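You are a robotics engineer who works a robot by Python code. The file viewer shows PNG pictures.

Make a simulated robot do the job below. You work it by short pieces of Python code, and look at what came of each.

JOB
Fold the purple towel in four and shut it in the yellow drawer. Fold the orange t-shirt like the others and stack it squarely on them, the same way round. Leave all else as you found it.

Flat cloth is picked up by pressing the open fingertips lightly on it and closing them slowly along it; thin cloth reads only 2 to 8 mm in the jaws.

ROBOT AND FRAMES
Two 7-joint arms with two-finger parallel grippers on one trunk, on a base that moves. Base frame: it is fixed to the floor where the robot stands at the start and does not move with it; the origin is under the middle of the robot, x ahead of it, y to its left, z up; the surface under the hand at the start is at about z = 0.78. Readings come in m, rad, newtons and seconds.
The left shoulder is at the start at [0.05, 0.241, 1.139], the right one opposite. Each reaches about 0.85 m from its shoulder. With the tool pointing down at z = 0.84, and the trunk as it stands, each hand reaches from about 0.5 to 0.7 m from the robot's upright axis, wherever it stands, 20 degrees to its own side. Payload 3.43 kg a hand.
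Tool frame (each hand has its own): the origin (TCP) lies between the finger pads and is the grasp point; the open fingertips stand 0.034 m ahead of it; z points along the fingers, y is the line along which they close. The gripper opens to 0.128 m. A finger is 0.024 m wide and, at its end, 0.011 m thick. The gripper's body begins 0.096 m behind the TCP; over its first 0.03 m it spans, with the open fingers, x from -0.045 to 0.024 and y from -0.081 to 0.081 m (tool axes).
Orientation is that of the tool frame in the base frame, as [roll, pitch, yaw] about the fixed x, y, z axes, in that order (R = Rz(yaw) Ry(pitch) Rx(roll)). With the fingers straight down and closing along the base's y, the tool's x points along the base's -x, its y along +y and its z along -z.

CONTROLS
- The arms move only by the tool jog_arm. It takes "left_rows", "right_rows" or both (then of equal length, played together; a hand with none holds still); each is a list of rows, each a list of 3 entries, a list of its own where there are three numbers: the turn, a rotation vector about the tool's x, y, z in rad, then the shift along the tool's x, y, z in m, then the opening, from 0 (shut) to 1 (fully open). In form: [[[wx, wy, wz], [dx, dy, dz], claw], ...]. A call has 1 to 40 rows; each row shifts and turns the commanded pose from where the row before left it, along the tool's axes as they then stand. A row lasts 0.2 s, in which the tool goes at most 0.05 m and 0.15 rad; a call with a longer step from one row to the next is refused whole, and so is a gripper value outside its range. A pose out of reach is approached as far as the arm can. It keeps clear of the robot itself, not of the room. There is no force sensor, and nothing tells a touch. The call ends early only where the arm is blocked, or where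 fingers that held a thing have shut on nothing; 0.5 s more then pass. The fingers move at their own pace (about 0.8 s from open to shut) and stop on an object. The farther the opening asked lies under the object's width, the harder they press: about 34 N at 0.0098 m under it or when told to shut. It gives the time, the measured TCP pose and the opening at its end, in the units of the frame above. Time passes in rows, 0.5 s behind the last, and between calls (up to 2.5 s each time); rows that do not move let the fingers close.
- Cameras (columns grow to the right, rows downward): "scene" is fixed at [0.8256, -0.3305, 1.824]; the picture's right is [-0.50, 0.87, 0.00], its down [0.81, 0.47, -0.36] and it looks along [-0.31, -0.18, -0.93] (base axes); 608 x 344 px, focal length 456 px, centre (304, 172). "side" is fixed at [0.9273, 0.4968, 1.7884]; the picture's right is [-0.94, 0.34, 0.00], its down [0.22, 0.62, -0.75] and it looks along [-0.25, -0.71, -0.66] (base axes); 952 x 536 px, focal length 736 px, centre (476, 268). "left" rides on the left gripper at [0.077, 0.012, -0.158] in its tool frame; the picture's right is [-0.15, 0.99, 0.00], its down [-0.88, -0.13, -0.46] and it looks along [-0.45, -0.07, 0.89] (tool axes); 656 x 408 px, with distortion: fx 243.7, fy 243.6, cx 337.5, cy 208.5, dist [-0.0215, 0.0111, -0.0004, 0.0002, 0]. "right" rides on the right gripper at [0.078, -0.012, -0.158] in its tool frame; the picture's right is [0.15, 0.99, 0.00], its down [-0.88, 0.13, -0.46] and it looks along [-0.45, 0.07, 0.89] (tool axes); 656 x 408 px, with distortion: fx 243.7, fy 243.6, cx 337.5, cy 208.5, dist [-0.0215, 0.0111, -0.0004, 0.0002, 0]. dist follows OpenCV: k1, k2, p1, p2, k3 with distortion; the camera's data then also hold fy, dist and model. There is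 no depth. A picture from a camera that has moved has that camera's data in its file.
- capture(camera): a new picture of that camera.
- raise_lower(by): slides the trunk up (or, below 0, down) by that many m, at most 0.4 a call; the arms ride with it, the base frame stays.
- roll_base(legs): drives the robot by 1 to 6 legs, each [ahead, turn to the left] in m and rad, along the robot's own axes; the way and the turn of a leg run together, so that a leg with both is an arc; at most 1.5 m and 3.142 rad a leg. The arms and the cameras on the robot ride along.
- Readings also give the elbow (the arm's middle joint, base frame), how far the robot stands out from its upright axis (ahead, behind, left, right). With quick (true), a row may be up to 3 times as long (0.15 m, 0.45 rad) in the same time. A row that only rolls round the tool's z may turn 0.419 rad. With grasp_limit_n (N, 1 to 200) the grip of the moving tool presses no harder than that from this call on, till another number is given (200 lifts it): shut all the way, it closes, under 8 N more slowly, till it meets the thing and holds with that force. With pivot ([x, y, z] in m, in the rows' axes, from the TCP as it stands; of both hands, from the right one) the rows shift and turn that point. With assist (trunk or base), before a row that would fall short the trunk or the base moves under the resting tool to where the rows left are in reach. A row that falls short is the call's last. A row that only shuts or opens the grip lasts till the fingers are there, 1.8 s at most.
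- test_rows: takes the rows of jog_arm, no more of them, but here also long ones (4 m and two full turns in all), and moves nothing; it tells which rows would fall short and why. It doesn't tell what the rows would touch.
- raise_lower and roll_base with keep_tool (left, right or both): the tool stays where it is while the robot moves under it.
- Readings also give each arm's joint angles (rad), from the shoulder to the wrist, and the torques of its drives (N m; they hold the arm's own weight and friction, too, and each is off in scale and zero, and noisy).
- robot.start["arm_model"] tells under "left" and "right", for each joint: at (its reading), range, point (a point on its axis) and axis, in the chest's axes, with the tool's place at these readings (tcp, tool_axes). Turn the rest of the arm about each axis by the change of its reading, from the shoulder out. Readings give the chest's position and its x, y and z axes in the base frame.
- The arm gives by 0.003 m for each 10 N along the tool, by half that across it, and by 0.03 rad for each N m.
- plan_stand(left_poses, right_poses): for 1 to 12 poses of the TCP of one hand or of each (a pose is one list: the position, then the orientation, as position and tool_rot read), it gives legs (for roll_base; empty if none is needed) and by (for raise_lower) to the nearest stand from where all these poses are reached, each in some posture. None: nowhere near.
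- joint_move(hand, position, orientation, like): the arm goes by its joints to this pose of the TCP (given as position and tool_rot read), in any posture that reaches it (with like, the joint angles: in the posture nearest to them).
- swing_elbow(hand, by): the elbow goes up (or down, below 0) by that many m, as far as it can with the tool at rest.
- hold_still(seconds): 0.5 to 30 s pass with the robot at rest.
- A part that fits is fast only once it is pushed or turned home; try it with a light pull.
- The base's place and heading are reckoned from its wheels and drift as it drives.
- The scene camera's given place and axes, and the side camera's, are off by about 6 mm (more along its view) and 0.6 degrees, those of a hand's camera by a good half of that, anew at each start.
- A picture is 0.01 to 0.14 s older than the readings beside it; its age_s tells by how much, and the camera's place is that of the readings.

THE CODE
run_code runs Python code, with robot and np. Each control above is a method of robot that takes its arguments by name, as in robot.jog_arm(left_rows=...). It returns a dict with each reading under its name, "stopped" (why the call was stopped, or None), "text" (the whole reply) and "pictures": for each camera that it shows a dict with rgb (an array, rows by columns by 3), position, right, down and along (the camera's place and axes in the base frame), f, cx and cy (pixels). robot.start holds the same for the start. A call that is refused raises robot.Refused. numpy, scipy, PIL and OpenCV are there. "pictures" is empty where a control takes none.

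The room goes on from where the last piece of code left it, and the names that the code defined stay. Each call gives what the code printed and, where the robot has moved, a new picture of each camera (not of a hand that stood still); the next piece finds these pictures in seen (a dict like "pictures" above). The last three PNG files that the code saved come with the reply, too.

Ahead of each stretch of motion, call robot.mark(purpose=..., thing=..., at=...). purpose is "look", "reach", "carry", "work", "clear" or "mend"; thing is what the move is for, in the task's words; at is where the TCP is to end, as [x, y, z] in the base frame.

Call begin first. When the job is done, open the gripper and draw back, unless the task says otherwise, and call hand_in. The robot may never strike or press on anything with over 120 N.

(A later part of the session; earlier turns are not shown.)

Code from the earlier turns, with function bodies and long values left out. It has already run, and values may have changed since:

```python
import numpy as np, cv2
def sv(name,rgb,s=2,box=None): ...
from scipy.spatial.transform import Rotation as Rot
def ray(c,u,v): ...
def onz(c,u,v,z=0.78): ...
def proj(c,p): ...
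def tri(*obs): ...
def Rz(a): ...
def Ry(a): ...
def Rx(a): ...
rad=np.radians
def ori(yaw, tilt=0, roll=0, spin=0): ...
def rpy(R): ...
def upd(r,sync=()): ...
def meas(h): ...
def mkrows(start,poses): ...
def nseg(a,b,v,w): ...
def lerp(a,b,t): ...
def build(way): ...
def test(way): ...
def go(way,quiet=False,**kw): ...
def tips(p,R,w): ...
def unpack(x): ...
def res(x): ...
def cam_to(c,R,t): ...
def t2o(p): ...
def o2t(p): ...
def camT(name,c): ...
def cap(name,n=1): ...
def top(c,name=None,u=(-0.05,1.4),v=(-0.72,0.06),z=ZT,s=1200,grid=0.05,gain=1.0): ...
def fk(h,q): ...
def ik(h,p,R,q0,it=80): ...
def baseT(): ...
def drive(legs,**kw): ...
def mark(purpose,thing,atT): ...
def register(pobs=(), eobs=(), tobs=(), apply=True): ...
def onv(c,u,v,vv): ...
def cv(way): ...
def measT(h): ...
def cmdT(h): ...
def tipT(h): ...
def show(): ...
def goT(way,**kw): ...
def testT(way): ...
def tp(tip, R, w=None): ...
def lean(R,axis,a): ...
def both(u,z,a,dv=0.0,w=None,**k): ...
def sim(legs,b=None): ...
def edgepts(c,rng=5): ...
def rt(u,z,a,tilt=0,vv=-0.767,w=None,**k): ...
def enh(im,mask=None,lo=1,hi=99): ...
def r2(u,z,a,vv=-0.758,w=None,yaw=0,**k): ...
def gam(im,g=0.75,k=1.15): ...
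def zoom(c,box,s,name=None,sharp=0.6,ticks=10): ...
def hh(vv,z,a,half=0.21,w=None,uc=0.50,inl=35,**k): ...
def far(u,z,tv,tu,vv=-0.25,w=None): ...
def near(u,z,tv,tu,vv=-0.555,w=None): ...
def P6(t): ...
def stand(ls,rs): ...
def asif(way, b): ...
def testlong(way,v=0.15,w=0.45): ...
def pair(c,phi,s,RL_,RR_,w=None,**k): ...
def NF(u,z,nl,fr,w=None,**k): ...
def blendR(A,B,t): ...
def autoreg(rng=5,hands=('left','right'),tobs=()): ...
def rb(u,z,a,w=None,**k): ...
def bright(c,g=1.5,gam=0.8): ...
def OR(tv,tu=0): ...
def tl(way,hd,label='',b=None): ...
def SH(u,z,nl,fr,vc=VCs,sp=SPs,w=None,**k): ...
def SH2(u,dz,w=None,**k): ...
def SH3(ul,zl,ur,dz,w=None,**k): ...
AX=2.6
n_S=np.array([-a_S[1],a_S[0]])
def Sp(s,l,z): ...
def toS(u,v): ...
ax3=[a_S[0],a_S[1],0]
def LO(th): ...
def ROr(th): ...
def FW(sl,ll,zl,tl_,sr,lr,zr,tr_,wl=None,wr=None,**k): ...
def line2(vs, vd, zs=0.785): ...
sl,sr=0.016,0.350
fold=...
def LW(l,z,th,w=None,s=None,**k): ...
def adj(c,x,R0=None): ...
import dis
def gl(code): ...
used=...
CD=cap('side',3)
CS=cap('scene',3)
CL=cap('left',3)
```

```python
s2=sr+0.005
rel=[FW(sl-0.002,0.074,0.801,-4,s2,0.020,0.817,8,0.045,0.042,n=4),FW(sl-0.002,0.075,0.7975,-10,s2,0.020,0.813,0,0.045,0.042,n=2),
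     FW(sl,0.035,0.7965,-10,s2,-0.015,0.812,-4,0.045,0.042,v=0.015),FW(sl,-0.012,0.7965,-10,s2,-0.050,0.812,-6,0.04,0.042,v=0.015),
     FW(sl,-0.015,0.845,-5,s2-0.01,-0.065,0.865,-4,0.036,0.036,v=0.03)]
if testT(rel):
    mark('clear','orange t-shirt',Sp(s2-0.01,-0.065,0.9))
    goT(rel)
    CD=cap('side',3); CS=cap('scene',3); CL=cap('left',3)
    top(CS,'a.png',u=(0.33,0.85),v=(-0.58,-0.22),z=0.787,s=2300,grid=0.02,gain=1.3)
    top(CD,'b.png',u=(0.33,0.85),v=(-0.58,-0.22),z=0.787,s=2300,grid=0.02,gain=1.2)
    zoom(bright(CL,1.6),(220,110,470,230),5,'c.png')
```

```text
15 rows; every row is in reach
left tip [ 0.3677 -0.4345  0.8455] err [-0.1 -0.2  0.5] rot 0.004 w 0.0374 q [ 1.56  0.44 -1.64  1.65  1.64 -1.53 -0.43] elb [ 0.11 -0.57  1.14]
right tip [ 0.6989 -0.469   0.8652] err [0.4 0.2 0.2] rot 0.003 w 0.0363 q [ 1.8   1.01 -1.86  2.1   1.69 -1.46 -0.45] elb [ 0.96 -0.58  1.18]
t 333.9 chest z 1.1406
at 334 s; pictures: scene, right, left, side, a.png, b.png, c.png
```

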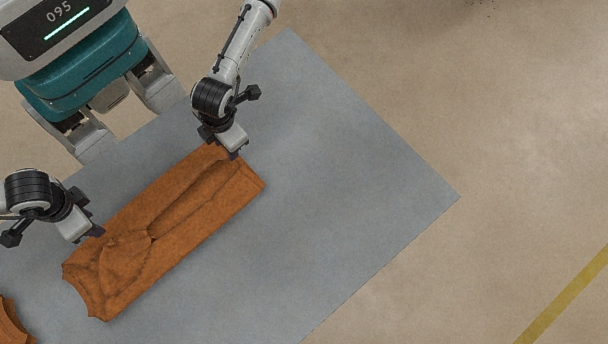

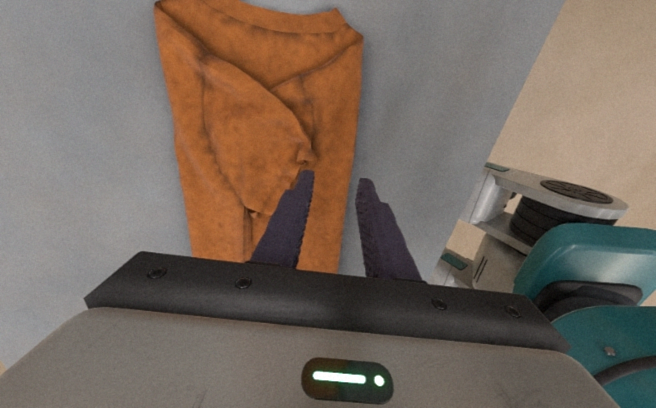

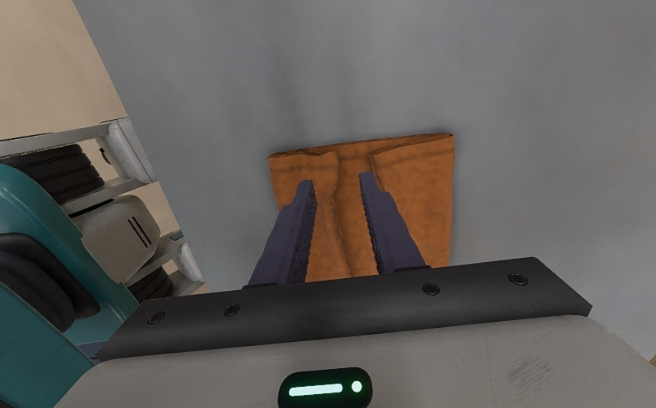

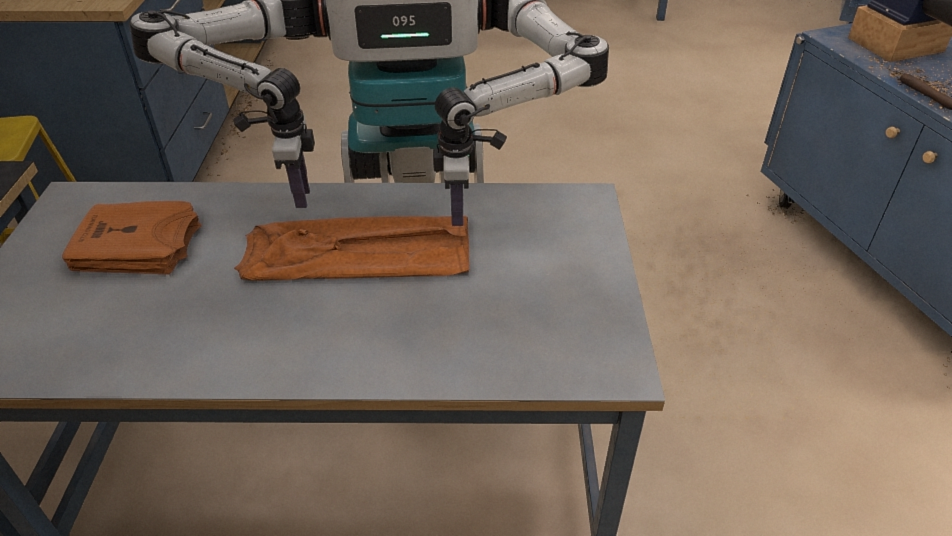

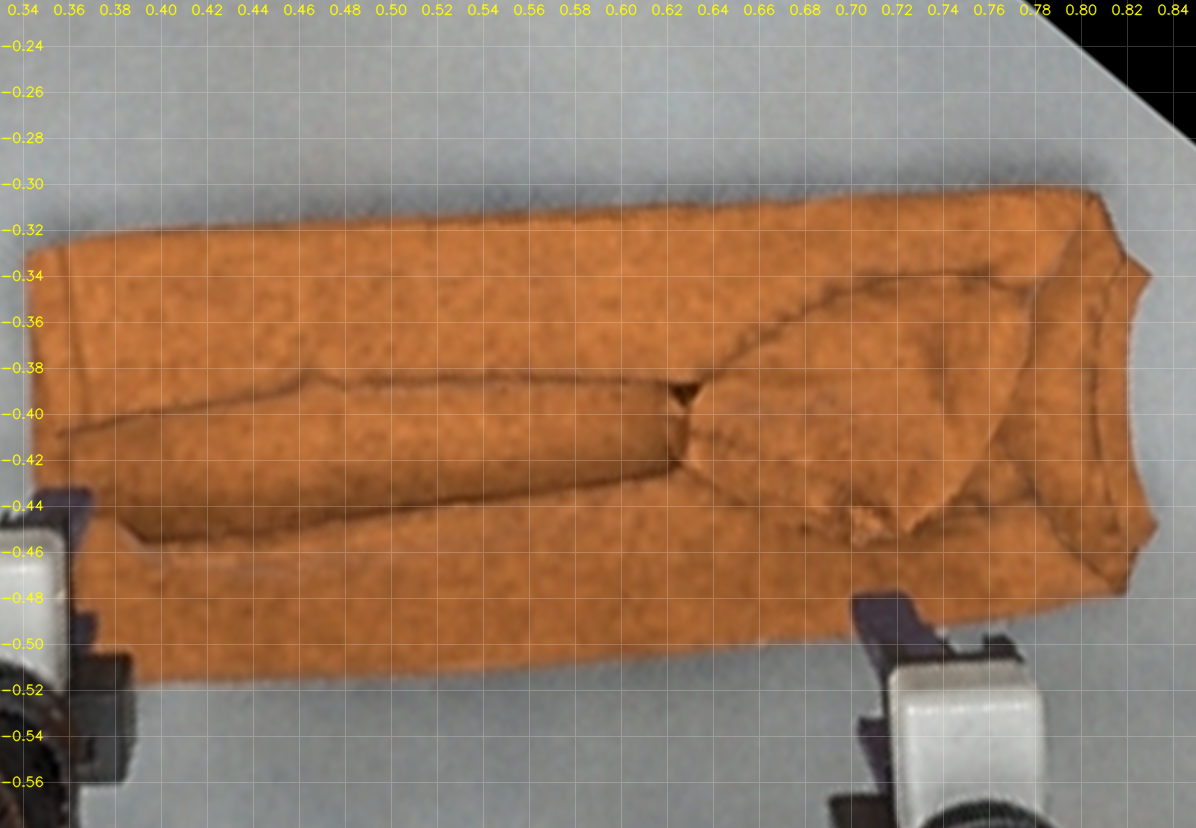

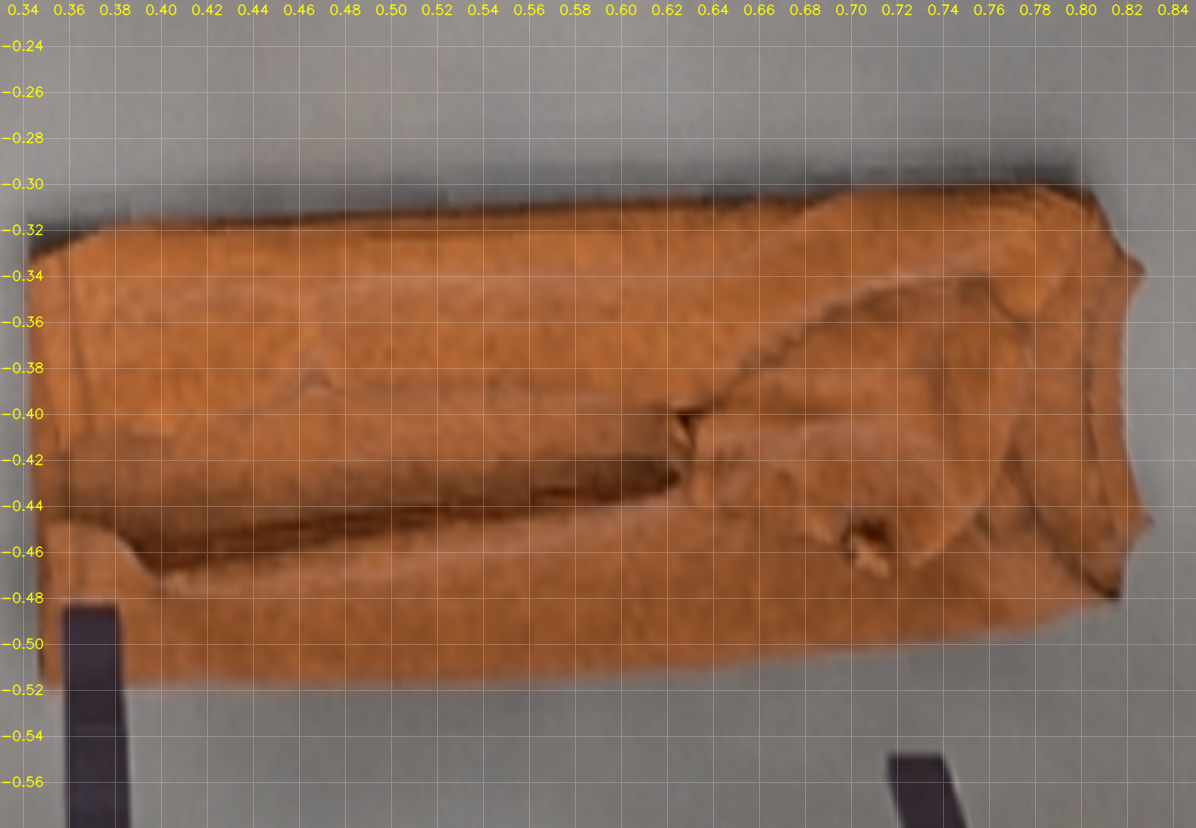

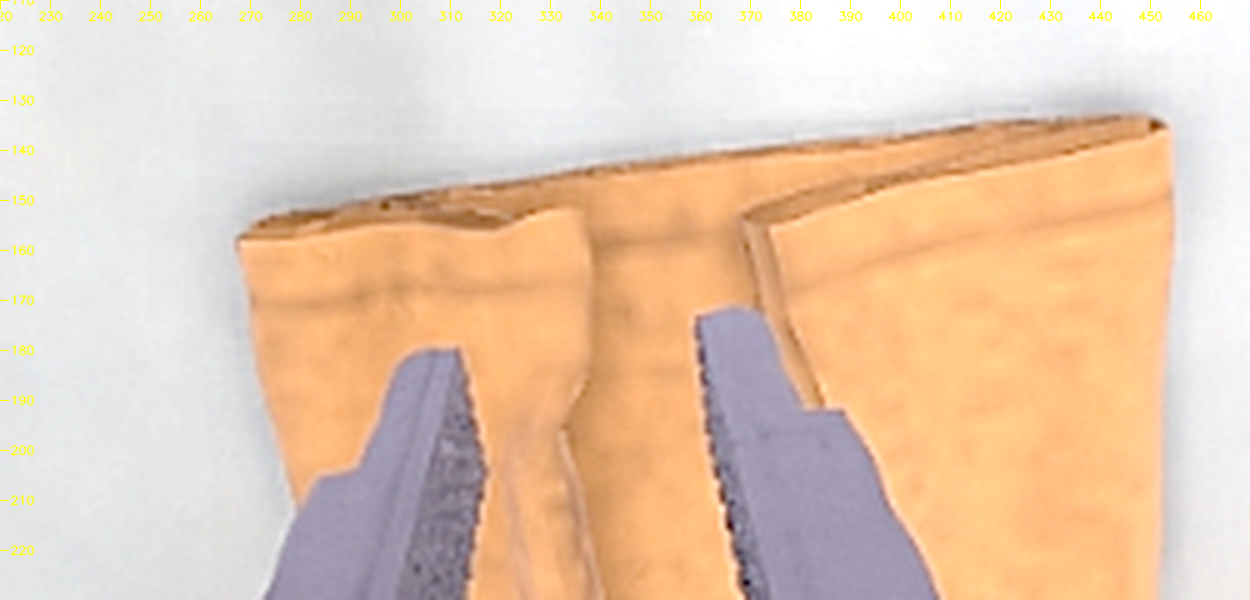

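```python
b0=baseT()
nx3=[-n_S[0],-n_S[1],0]
def HL(th,tv=0): return lean(lean(ori(90+AX),ax3,tv),nx3,th)
def HR(th,tv=0): return lean(lean(ori(270+AX),ax3,tv),nx3,th)
LN,LF=-0.081,0.077
def HW(s,z,th,w=None,ds=0,tvl=0,tvr=0,dl=0,**k):
    d=dict(left=tp(Sp(s+ds,LN+dl,z),HL(th,tvl),w),right=tp(Sp(s,LF+dl,z),HR(th,tvr),w)); d.update(k); return d
print(toS(0.349,-0.517),toS(0.342,-0.331),np.round(HL(10)[:,2],2))
app=[dict(left=tp([0.365,-0.49,0.85],ori(50),0.042),right=tp([0.54,-0.39,0.875],ori(225),0.042),v=0.04,w=0.148),HW(0.011,0.825,4,0.042,v=0.04,w_=0)]
A=[HW(0.011,0.781,4,0.042),HW(0.03,0.781,4,0),HW(0.07,0.87,2),HW(0.14,0.94,0),HW(0.20,0.97,0)]
B=[HW(0.20,0.97,0),HW(0.30,0.95,-5),HW(0.39,0.88,-5),HW(0.425,0.815,-5)]
print('A',end=' '); testlong([dict(d) for d in app+A])
for hd in (72,68,64): tl([dict(d) for d in app+B],hd,'B')
```

```text
[-0.0064 -0.0968] [-0.005   0.0893] [ 0.17  0.01 -0.98]
A [2, 4, 5, 6, 7, 8, 9] right hand would fall short: row 4, 5 (row 4: the arm would meet the robot's body; short by 0.004 m and 0.017 rad; another posture of the arm reaches the last pose; with assist the robot looks for a place from which the rows are in reach)
B 72: [3, 5, 7, 8, 9, 10] left hand would fall short: row 7, 9, 10 (row 7: the arm would meet the other arm; short by 0.056 m and 0.017 rad; no clear posture reaches the last pose from here; it does with the tool turned by [0.035, -0.262, 0.0] rad about the base axes; with assist the robot looks for a place from which the rows are in reach)
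right hand would fall short: row 4, 5, 6, 7 (row 4: the arm would meet the robot's body; short by 0.06 m and 0.262 rad; another posture of the arm reaches the last pose; with assist the robot looks for a place from which the rows are in reach)
B 68: [3, 5, 7, 8, 9, 10] left hand would fall short: row 7, 8, 9, 10 (row 7: the arm would meet the other arm; short by 0.046 m and 0.017 rad; another posture of the arm reaches the last pose; with assist the robot looks for a place from which the rows are in reach)
right hand would fall short: row 4, 5, 6, 7, 8 (row 4: the arm would meet the robot's body; short by 0.087 m and 0.367 rad; another posture of the arm reaches the last pose; with assist the robot looks for a place from which the rows are in reach)
B 64: [4, 6, 8, 9, 10, 11] left hand would fall short: row 6, 8, 9 (row 6: joint 4 at its end (1 is at the shoulder); short by 0.004 m and 0.07 rad; another posture of the arm reaches the last pose; with assist the robot looks for a place from which the rows are in reach)
right hand would fall short: row 4, 5, 6, 7, 8, 9, 10, 11 (row 4: the arm would meet the robot's body; short by 0.017 m and 0.052 rad; another posture of the arm reaches the last pose; with assist the robot looks for a place from which the rows are in reach)
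at 334 s; pictures: scene, side
```

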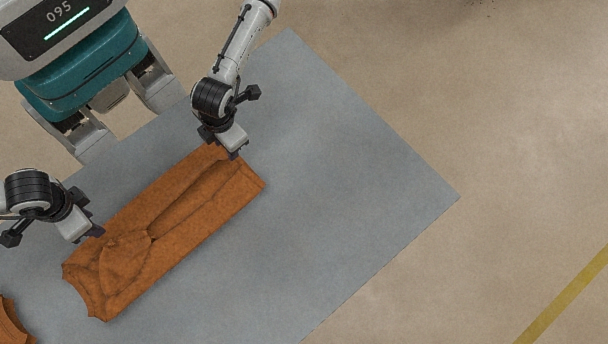

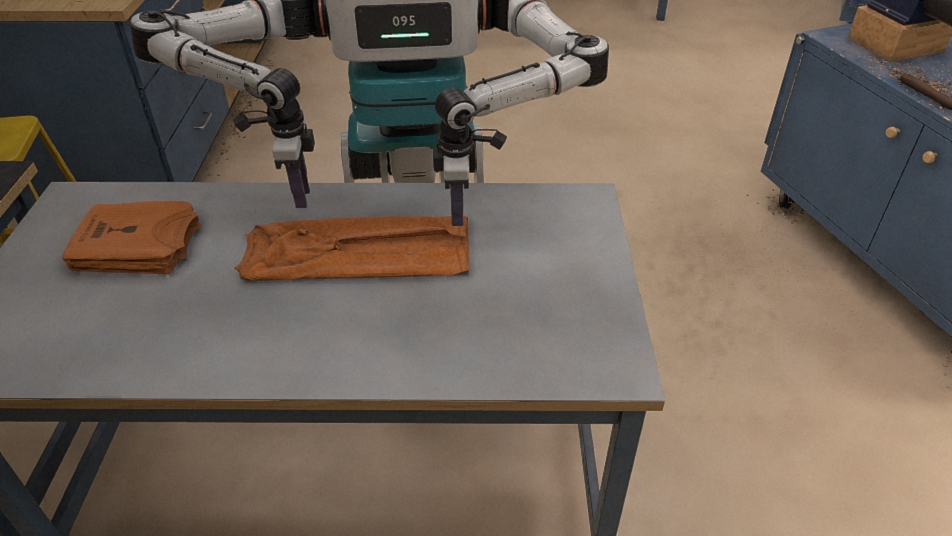

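```python
def HN(th,tv=0): return lean(lean(ori(90+AX),ax3,tv),nx3,th)    # near hand, camera toward the robot
def HF(th,tv=0): return lean(lean(ori(270+AX),ax3,tv),nx3,th)   # far hand, camera away
def HW(s,z,th,w=None,tvn=0,tvf=0,nearh='left',dl=0,**k):
    farh='right' if nearh=='left' else 'left'
    d={nearh:tp(Sp(s,LN+dl,z+0.012*abs(np.sin(rad(tvn)))),HN(th,tvn),w),farh:tp(Sp(s,LF+dl,z+0.012*abs(np.sin(rad(tvf)))),HF(th,tvf),w)}; d.update(k); return d
# right = near, left = far
nh='right'
app=[dict(left=tp([0.365,-0.37,0.85],ori(-45),0.042),right=tp([0.56,-0.50,0.875],ori(135),0.042),v=0.04,w=0.148),HW(0.011,0.825,4,0.042,nearh=nh,v=0.04)]
A=[HW(0.011,0.781,4,0.042,nearh=nh),HW(0.03,0.781,4,0,nearh=nh),HW(0.07,0.87,2,nearh=nh),HW(0.14,0.94,0,nearh=nh),HW(0.20,0.97,0,nearh=nh)]
print('A right near',end=' '); testlong([dict(d) for d in app+A])
for hd in (72,66):
  for tv in (0,18):
    pre=[dict(left=tp([0.45,-0.33,0.93],ori(-45),0.042),right=tp([0.70,-0.50,0.93],ori(135),0.042))]
    B=[HW(0.20,0.97,0,nearh=nh),HW(0.30,0.95,0,tvn=tv/2,tvf=tv/2,nearh=nh),HW(0.39,0.88,0,tvn=tv,tvf=tv,nearh=nh),HW(0.425,0.815,0,tvn=tv,tvf=tv,nearh=nh)]
    tl(pre+B,hd,'B right near tv%d'%tv)
nh='left'
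for hd in (72,66):
  for tv in (10,20):
    pre=[dict(left=tp([0.45,-0.50,0.93],ori(45),0.042),right=tp([0.72,-0.40,0.93],ori(225),0.042))]
    B=[HW(0.24,0.97,0,nearh=nh,tvn=tv/2),HW(0.30,0.95,0,tvn=tv,nearh=nh),HW(0.39,0.88,0,tvn=tv,nearh=nh),HW(0.425,0.815,0,tvn=tv,nearh=nh)]
    tl(pre+B,hd,'B left near tv%d'%tv)
```

```text
A right near [2, 4, 5, 6, 7, 8, 9] every row is in reach
B right near tv0 72: [2, 4, 5, 6, 7] left hand would fall short: row 6, 7 (row 6: the arm would meet the robot's body; short by 0.016 m and 0.0 rad; no clear posture reaches the last pose from here; it does with the base 0.1 m ahead and 0.0 to the left; it does with the tool turned by [0.419, -0.332, 0.0] rad about the base axes; with assist the robot looks for a place from which the rows are in reach)
B right near tv18 72: [2, 4, 5, 6, 7] left hand would fall short: row 7 (row 7: the arm would meet the robot's body; short by 0.023 m and 0.0 rad; no clear posture reaches the last pose from here; it does with the base 0.1 m ahead and 0.0 to the left; it does with the tool turned by [0.209, -0.157, -0.052] rad about the base axes; with assist the robot looks for a place from which the rows are in reach)
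B right near tv0 66: [2, 4, 5, 6, 7] left hand would fall short: row 7 (row 7: the arm is stretched; short by 0.025 m and 0.0 rad; no clear posture reaches the last pose from here; it does with the base 0.1 m ahead and 0.0 to the left; it does with the tool turned by [0.227, -0.14, 0.0] rad about the base axes; with assist the robot looks for a place from which the rows are in reach)
B right near tv18 66: [2, 4, 5, 6, 7] every row is in reach
B left near tv10 72: [3, 5, 6, 7, 8] left hand would fall short: row 8 (row 8: the arm would meet the robot's body; short by 0.012 m and 0.0 rad; no clear posture reaches the last pose from here; it does with the base 0.1 m ahead and 0.0 to the left; it does with the tool turned by [0.035, -0.262, -0.052] rad about the base axes; with assist the robot looks for a place from which the rows are in reach)
B left near tv20 72: [3, 5, 6, 7, 8] left hand would fall short: row 8 (row 8: the arm would meet the robot's body; short by 0.025 m and 0.0 rad; no clear posture reaches the last pose from here; it does with the tool turned by [0.035, -0.244, -0.087] rad about the base axes; with assist the robot looks for a place from which the rows are in reach)
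B left near tv10 66: [3, 5, 6, 7, 8] left hand would fall short: row 7, 8 (row 7: the arm would meet the other arm; short by 0.068 m and 0.0 rad; another posture of the arm reaches the last pose; with assist the robot looks for a place from which the rows are in reach)
right hand would fall short: row 5, 6 (row 5: the arm would meet the robot's body; short by 0.031 m and 0.175 rad; another posture of the arm reaches the last pose; with assist the robot looks for a place from which the rows are in reach)
B left near tv20 66: [3, 5, 6, 7, 8] left hand would fall short: row 7, 8 (row 7: the arm would meet the other arm; short by 0.031 m and 0.0 rad; another posture of the arm reaches the last pose; with assist the robot looks for a place from which the rows are in reach)
right hand would fall short: row 5, 6 (row 5: the arm would meet the robot's body; short by 0.031 m and 0.175 rad; another posture of the arm reaches the last pose; with assist the robot looks for a place from which the rows are in reach)
at 334 s; pictures: scene, side
```

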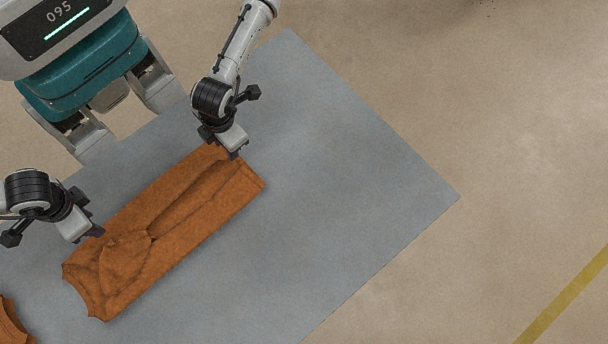

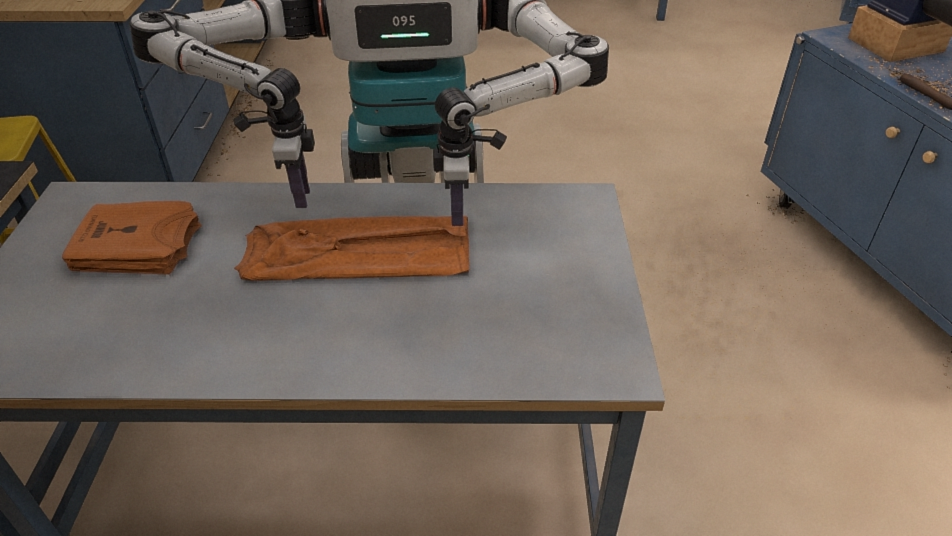

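```python
def inb(p,b=(0.4969,-0.9151,rad(77.2))):
    d=np.array(p[:2])-np.array(b[:2]); c_,s_=np.cos(b[2]),np.sin(b[2]); return np.round([d[0]*c_+d[1]*s_,-d[0]*s_+d[1]*c_,p[2]],3)
for nm,a_,b_ in [('R thigh top outer',(54,125),(352,172)),('R thigh top inner',(88,112),(386,175)),('torso screw R',(42,83),(363,95)),('torso screw L',(107,57),(425,103)),('pelvis vent R',(95,96),(402,165)),('hip plate L corner',(146,50),(480,130))]:
    p_,e_=tri((CS,*a_),(CD,*b_)); print(nm,inb(p_),np.round(e_,4))
CL=cap('left',2); CR=cap('right',2)
zoom(bright(CL,1.3),(0,90,230,330),4,'a.png',ticks=20)
zoom(bright(CR,1.3),(420,120,656,340),4,'b.png',ticks=20)
zoom(bright(CS,1.2),(0,0,200,175),5,'c.png')
```

```text
R thigh top outer [ 0.038 -0.175  0.642] [0.0003 0.0003]
R thigh top inner [ 0.053 -0.07   0.657] [0.0004 0.0004]
torso screw R [ 0.138 -0.077  0.94 ] [0.0008 0.0008]
torso screw L [0.134 0.076 0.935] [0.0013 0.0013]
pelvis vent R [ 0.027 -0.031  0.679] [0.0006 0.0006]
hip plate L corner [0.054 0.176 0.824] [0.0186 0.0186]
at 334 s; pictures: a.png, b.png, c.png
```

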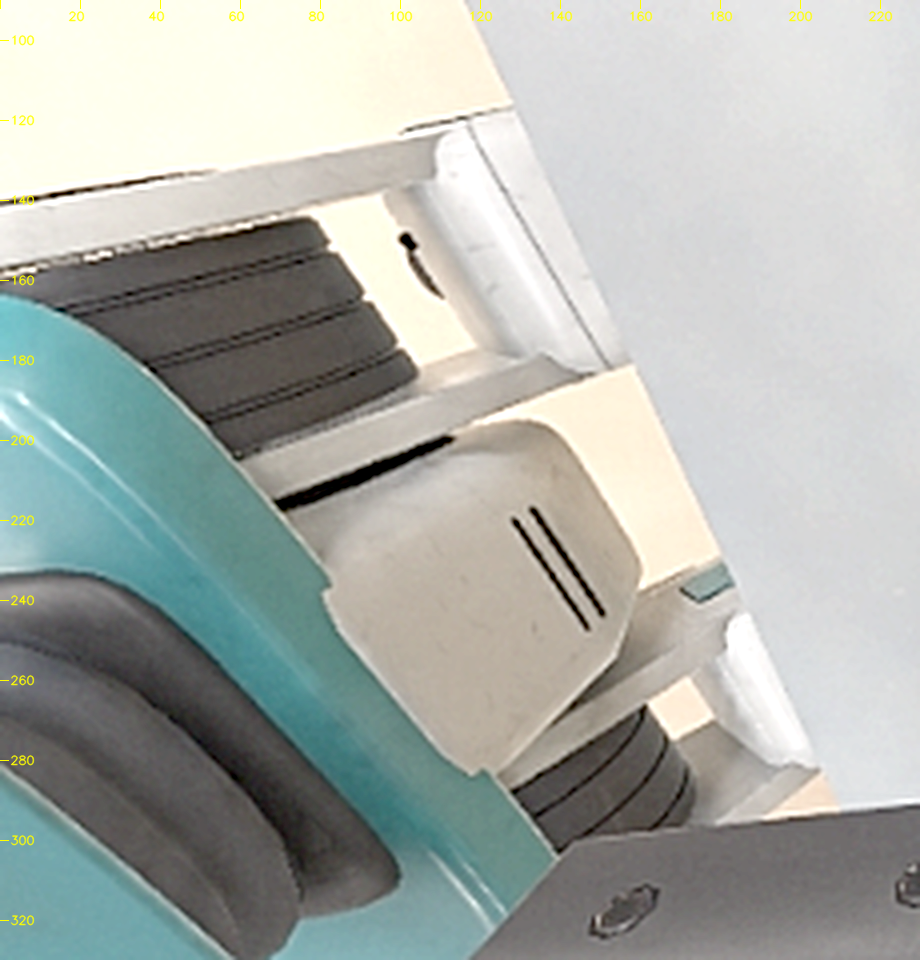

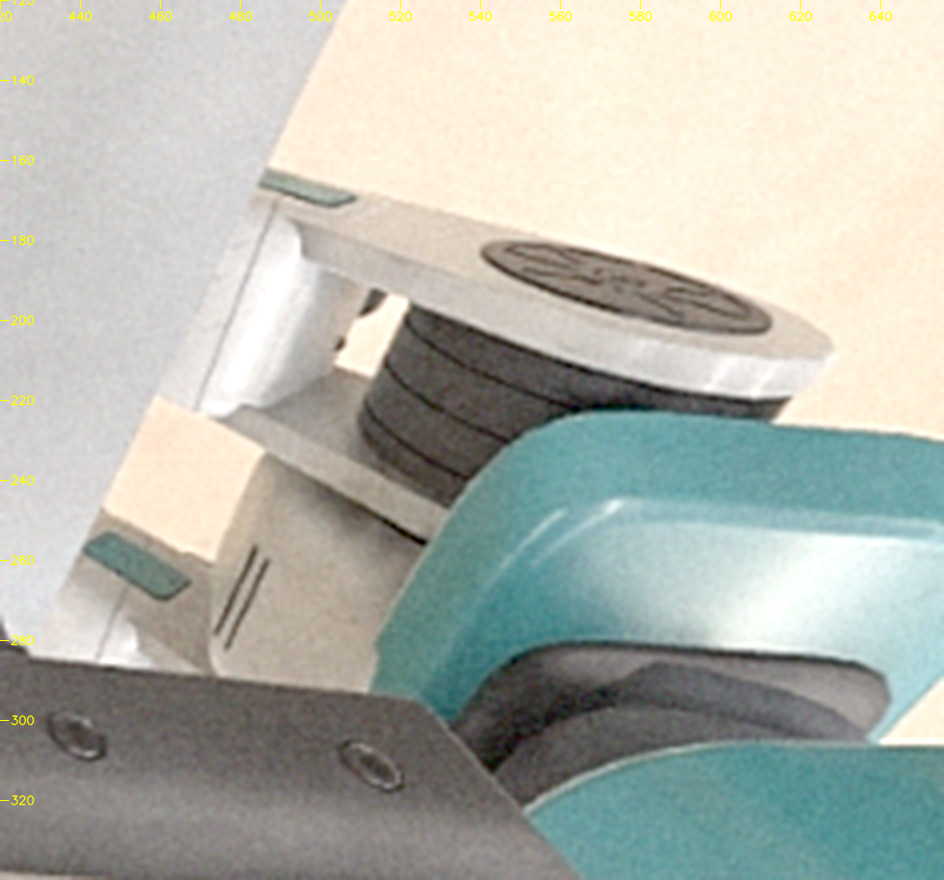

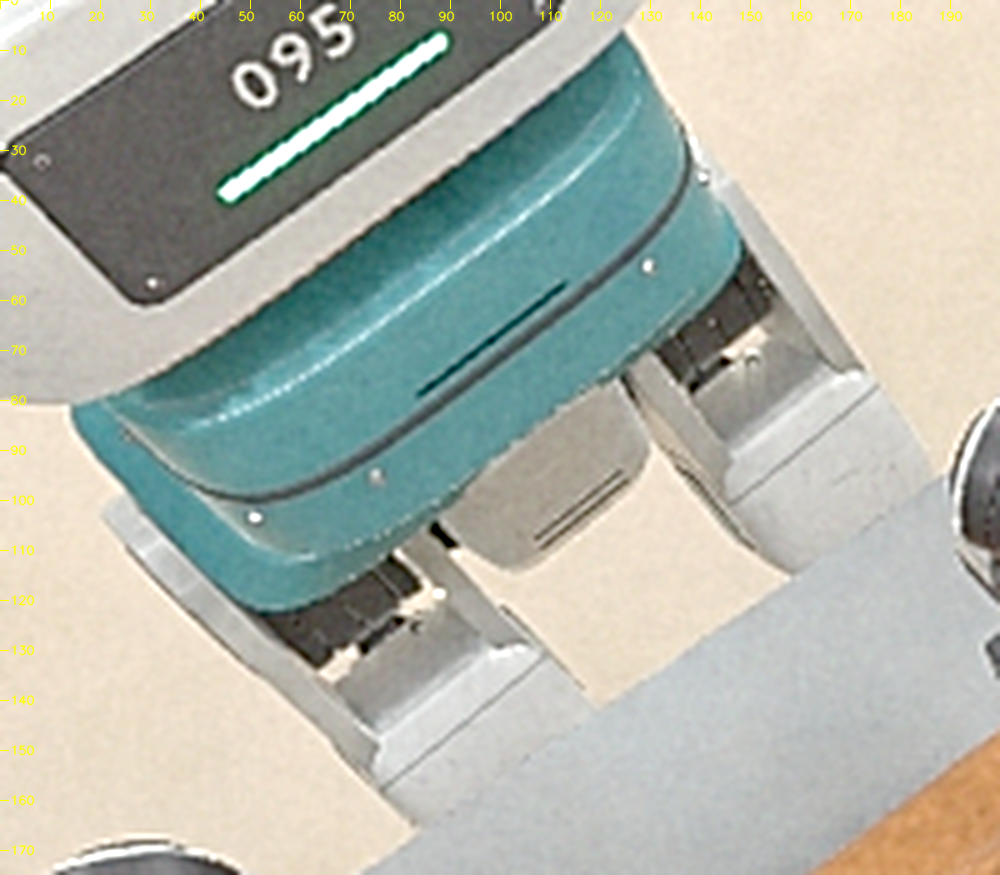

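```python
nh='right'
app=[dict(left=tp([0.365,-0.37,0.85],ori(-45),0.042),right=tp([0.56,-0.50,0.875],ori(135),0.042),v=0.04,w=0.148),HW(0.008,0.825,4,0.042,nearh=nh,v=0.04)]
if testT(app):
    mark('reach','orange t-shirt',Sp(0.008,LN,0.815))
    goT(app)
    CL=cap('left',3); CR=cap('right',3)
    top(bright(CL,1.2),'a.png',u=(0.30,0.46),v=(-0.46,-0.28),z=0.786,s=4500,grid=0.02)
    top(bright(CR,1.3),'b.png',u=(0.30,0.46),v=(-0.56,-0.38),z=0.786,s=4500,grid=0.02)
```

```text
12 rows; every row is in reach
left tip [ 0.356  -0.3431  0.8249] err [ 0.4 -0.4 -0.1] rot 0.003 w 0.0403 q [ 1.52  0.38 -1.63  1.33  1.59 -1.42 -2.25] elb [ 0.13 -0.56  1.12]
right tip [ 0.3627 -0.5009  0.8248] err [-0.1 -0.3 -0.2] rot 0.004 w 0.0422 q [ 1.67 -0.16 -1.82  1.43  1.72 -1.39  1.62] elb [ 0.63 -0.5   1.17]
t 336.8 chest z 1.1397
at 337 s; pictures: scene, right, left, side, a.png, b.png
```

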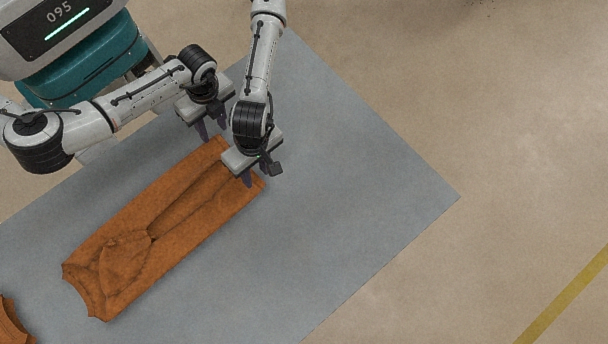

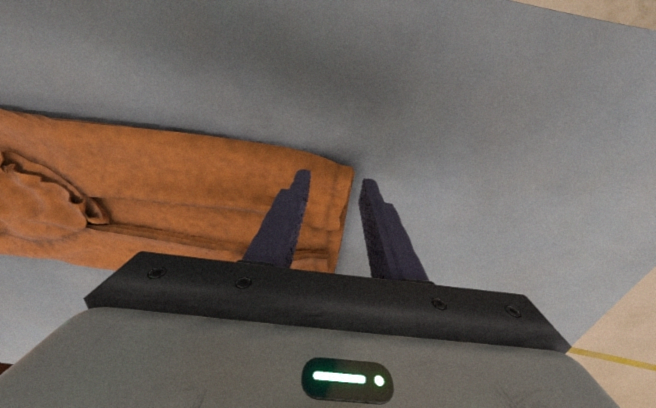

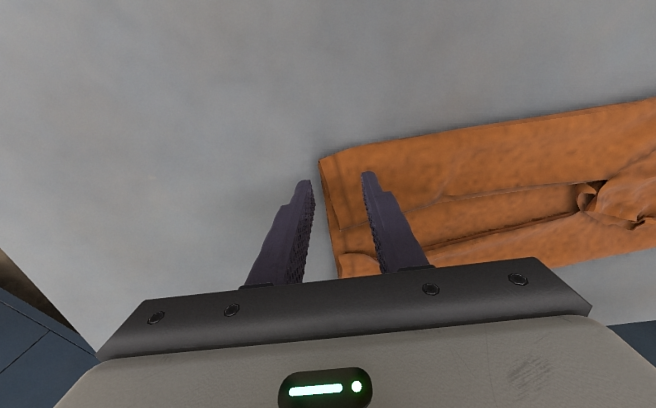

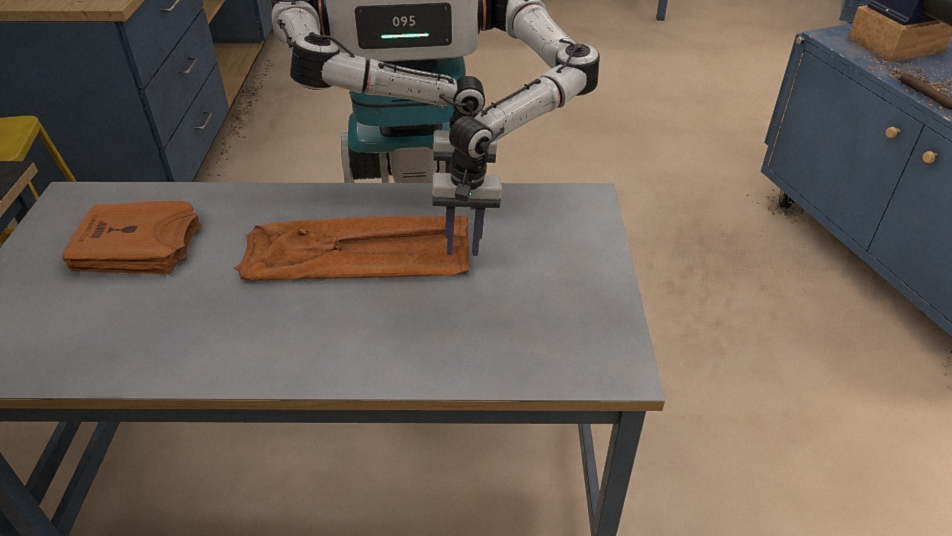

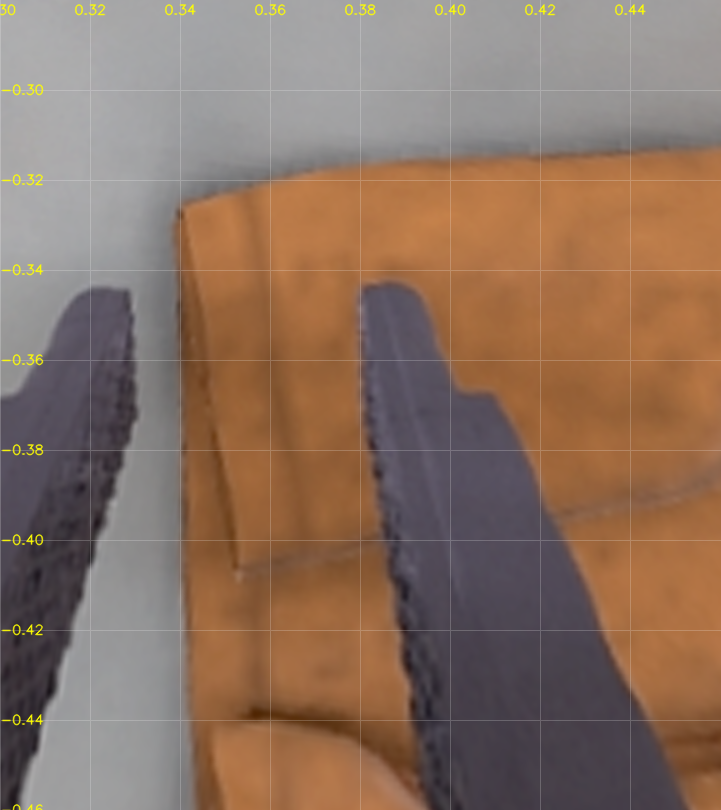

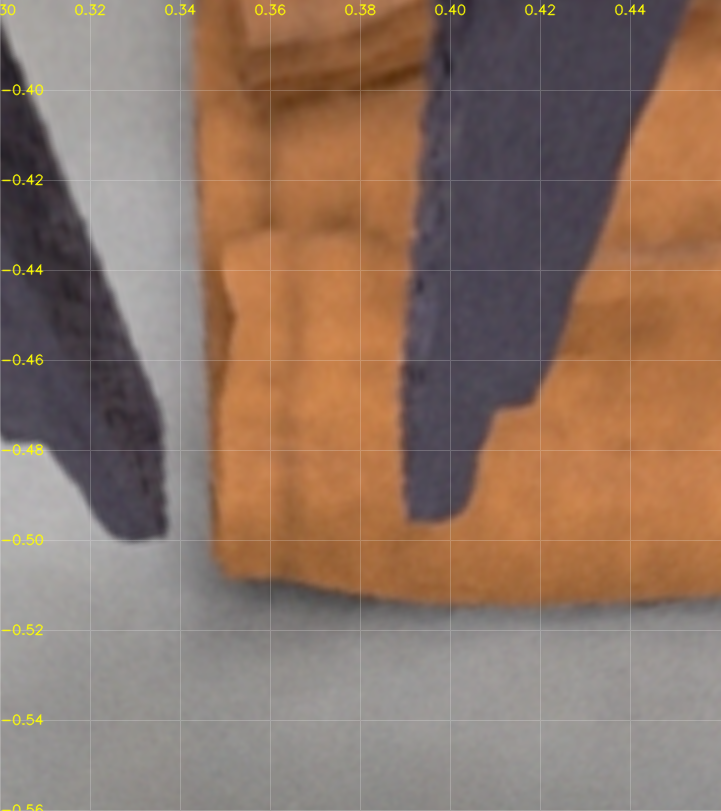

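```python
LN,LF=-0.0765,0.079
s0=0.008; zc=0.7806
wayd=[HW(s0,0.795,4,0.042,nearh=nh,v=0.02),HW(s0,zc,4,0.042,nearh=nh,v=0.008),HW(s0,zc,4,0.042,nearh=nh,n=1)]
wayc=[HW(s0+0.002,zc,4,0.034,nearh=nh,n=1),HW(s0+0.0165,zc+0.001,4,0.0,nearh=nh,n=4),HW(s0+0.017,zc+0.001,4,0.0,nearh=nh,n=1)]
if testT(wayd+wayc):
    goT(wayd); goT(wayc)
    CL=cap('left',3); CR=cap('right',3)
    zoom(bright(CL,1.5),(290,130,420,230),8,'a.png'); zoom(bright(CR,1.5),(255,130,385,230),8,'b.png')
```

```text
11 rows; every row is in reach
left tip [ 0.3562 -0.3406  0.7827] err [0.7 0.1 2.1] rot 0.005 w 0.0403 q [ 1.44  0.36 -1.66  1.28  1.54 -1.35 -2.27] elb [ 0.13 -0.56  1.1 ]
right tip [ 0.3623 -0.4964  0.7824] err [-0.2 -0.4  1.8] rot 0.003 w 0.0425 q [ 1.6  -0.18 -1.9   1.39  1.67 -1.32  1.6 ] elb [ 0.63 -0.5   1.14]
t 337.9 chest z 1.1418
left tip [ 0.3712 -0.34    0.7833] err [-1.3 -0.1  1.7] rot 0.006 w 0.0085 q [ 1.44  0.32 -1.65  1.26  1.54 -1.36 -2.26] elb [ 0.14 -0.55  1.1 ]
right tip [ 0.378  -0.4946  0.7839] err [-1.4  0.5  2.3] rot 0.005 w 0.0078 q [ 1.61 -0.12 -1.9   1.45  1.66 -1.31  1.62] elb [ 0.64 -0.49  1.15]
t 339.3 chest z 1.1415
at 339 s; pictures: scene, right, left, side, a.png, b.png
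```

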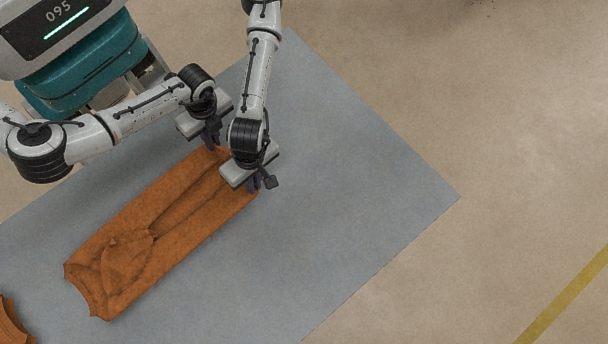

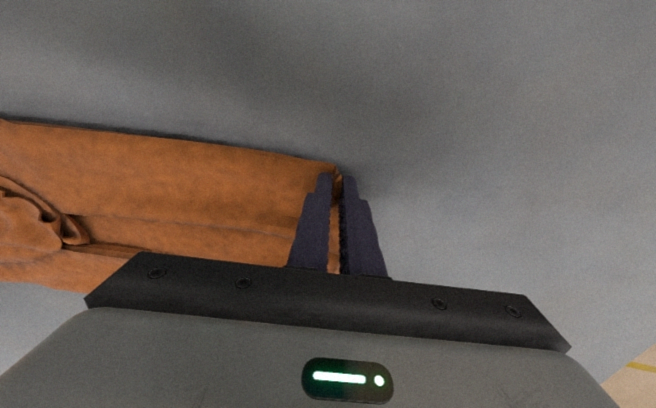

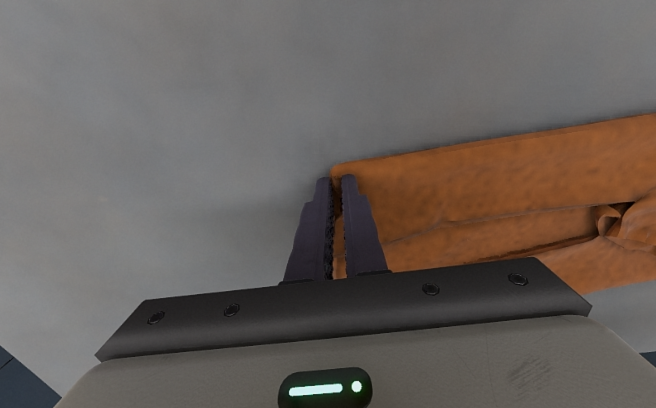

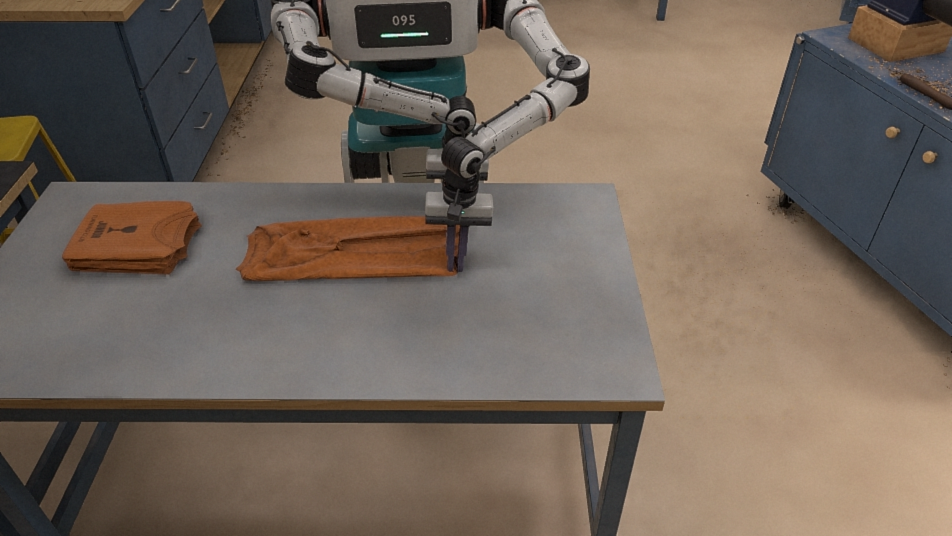

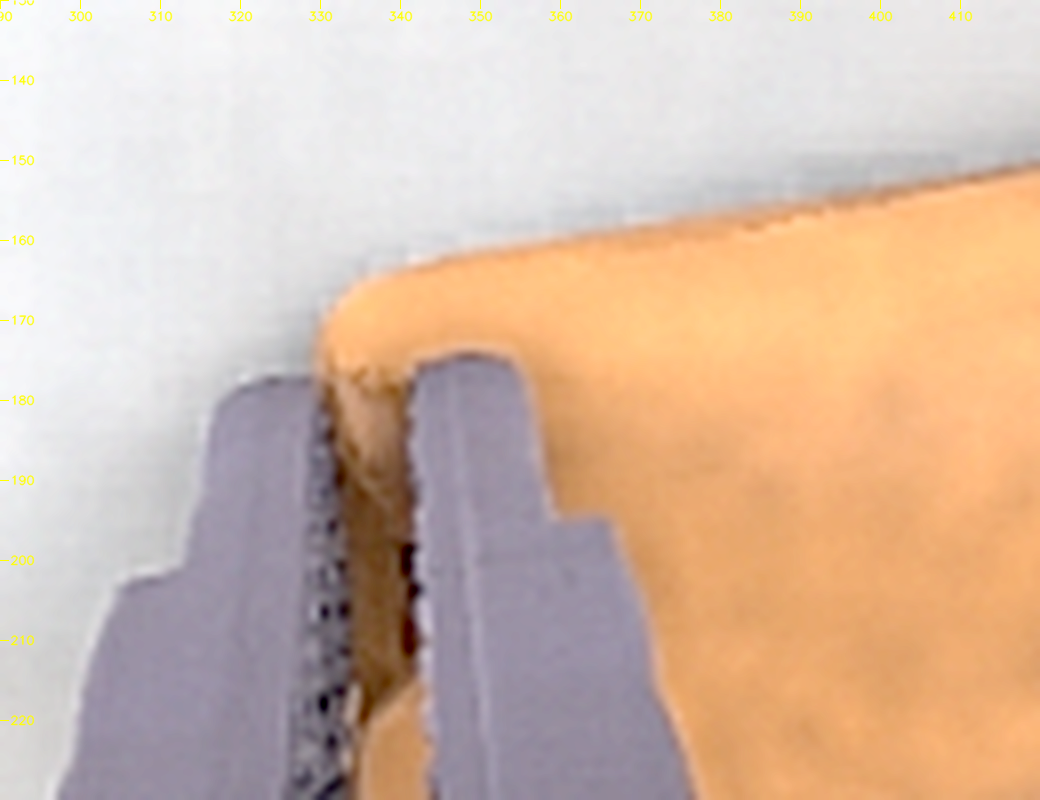

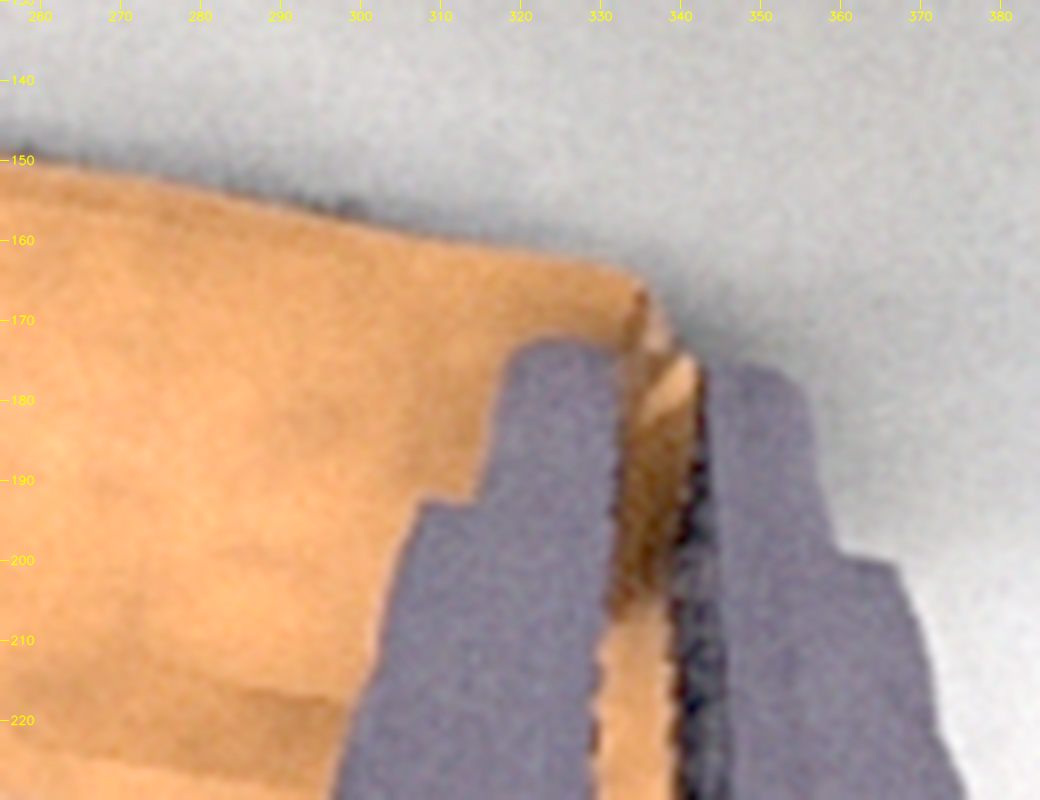

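```python
A=[HW(0.040,0.82,3,nearh=nh,v=0.02),HW(0.075,0.872,2,nearh=nh,v=0.03),HW(0.14,0.935,0,nearh=nh,v=0.03),HW(0.20,0.962,0,nearh=nh,v=0.03)]
if testT(A):
    mark('work','orange t-shirt',Sp(0.405,0,0.85))
    goT(A)
    drive([[0,rad(-31)]],keep_tool='both')
    show()
    CD=cap('side',3); CS=cap('scene',3); CL=cap('left',3); CR=cap('right',3)
    top(CS,'a.png',u=(0.45,0.90),v=(-0.60,-0.24),z=0.787,s=2300,grid=0.02,gain=1.3)
    zoom(CD,(220,120,440,300),5,'b.png',ticks=20)
    top(bright(CR,1.3),'c.png',u=(0.45,0.90),v=(-0.70,-0.24),z=0.784,s=2000,grid=0.02)
```

```text
13 rows; every row is in reach
left tip [ 0.545  -0.3322  0.9616] err [-2.3 -0.1 -0.4] rot 0.006 w 0.0041 q [ 1.74 -0.31 -1.51  0.62  1.66 -1.7  -2.25] elb [ 0.34 -0.54  1.19]
right tip [ 0.5537 -0.4879  0.9624] err [-0.6 -0.5  0.4] rot 0.003 w 0.0078 q [ 1.94  0.56 -1.67  2.01  1.9  -1.53  1.48] elb [ 0.85 -0.52  1.24]
t 342.4 chest z 1.1407
base in T [ 0.4982 -0.8647] 66.02 t 347.9
left tip [ 0.5375 -0.3318  0.9611] err [0. 0. 0.] rot 0.0 w 0.0041 q [ 1.74  0.64 -1.53  1.55  1.7  -1.71 -1.73] elb [ 0.25 -0.42  1.19]
right tip [ 0.5498 -0.4865  0.9619] err [0. 0. 0.] rot 0.0 w 0.0078 q [ 1.87 -0.09 -1.59  1.47  1.88 -1.55  1.08] elb [ 0.81 -0.63  1.23]
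t 347.9 chest z 1.141
at 348 s; pictures: scene, right, left, side, a.png, b.png, c.png
```

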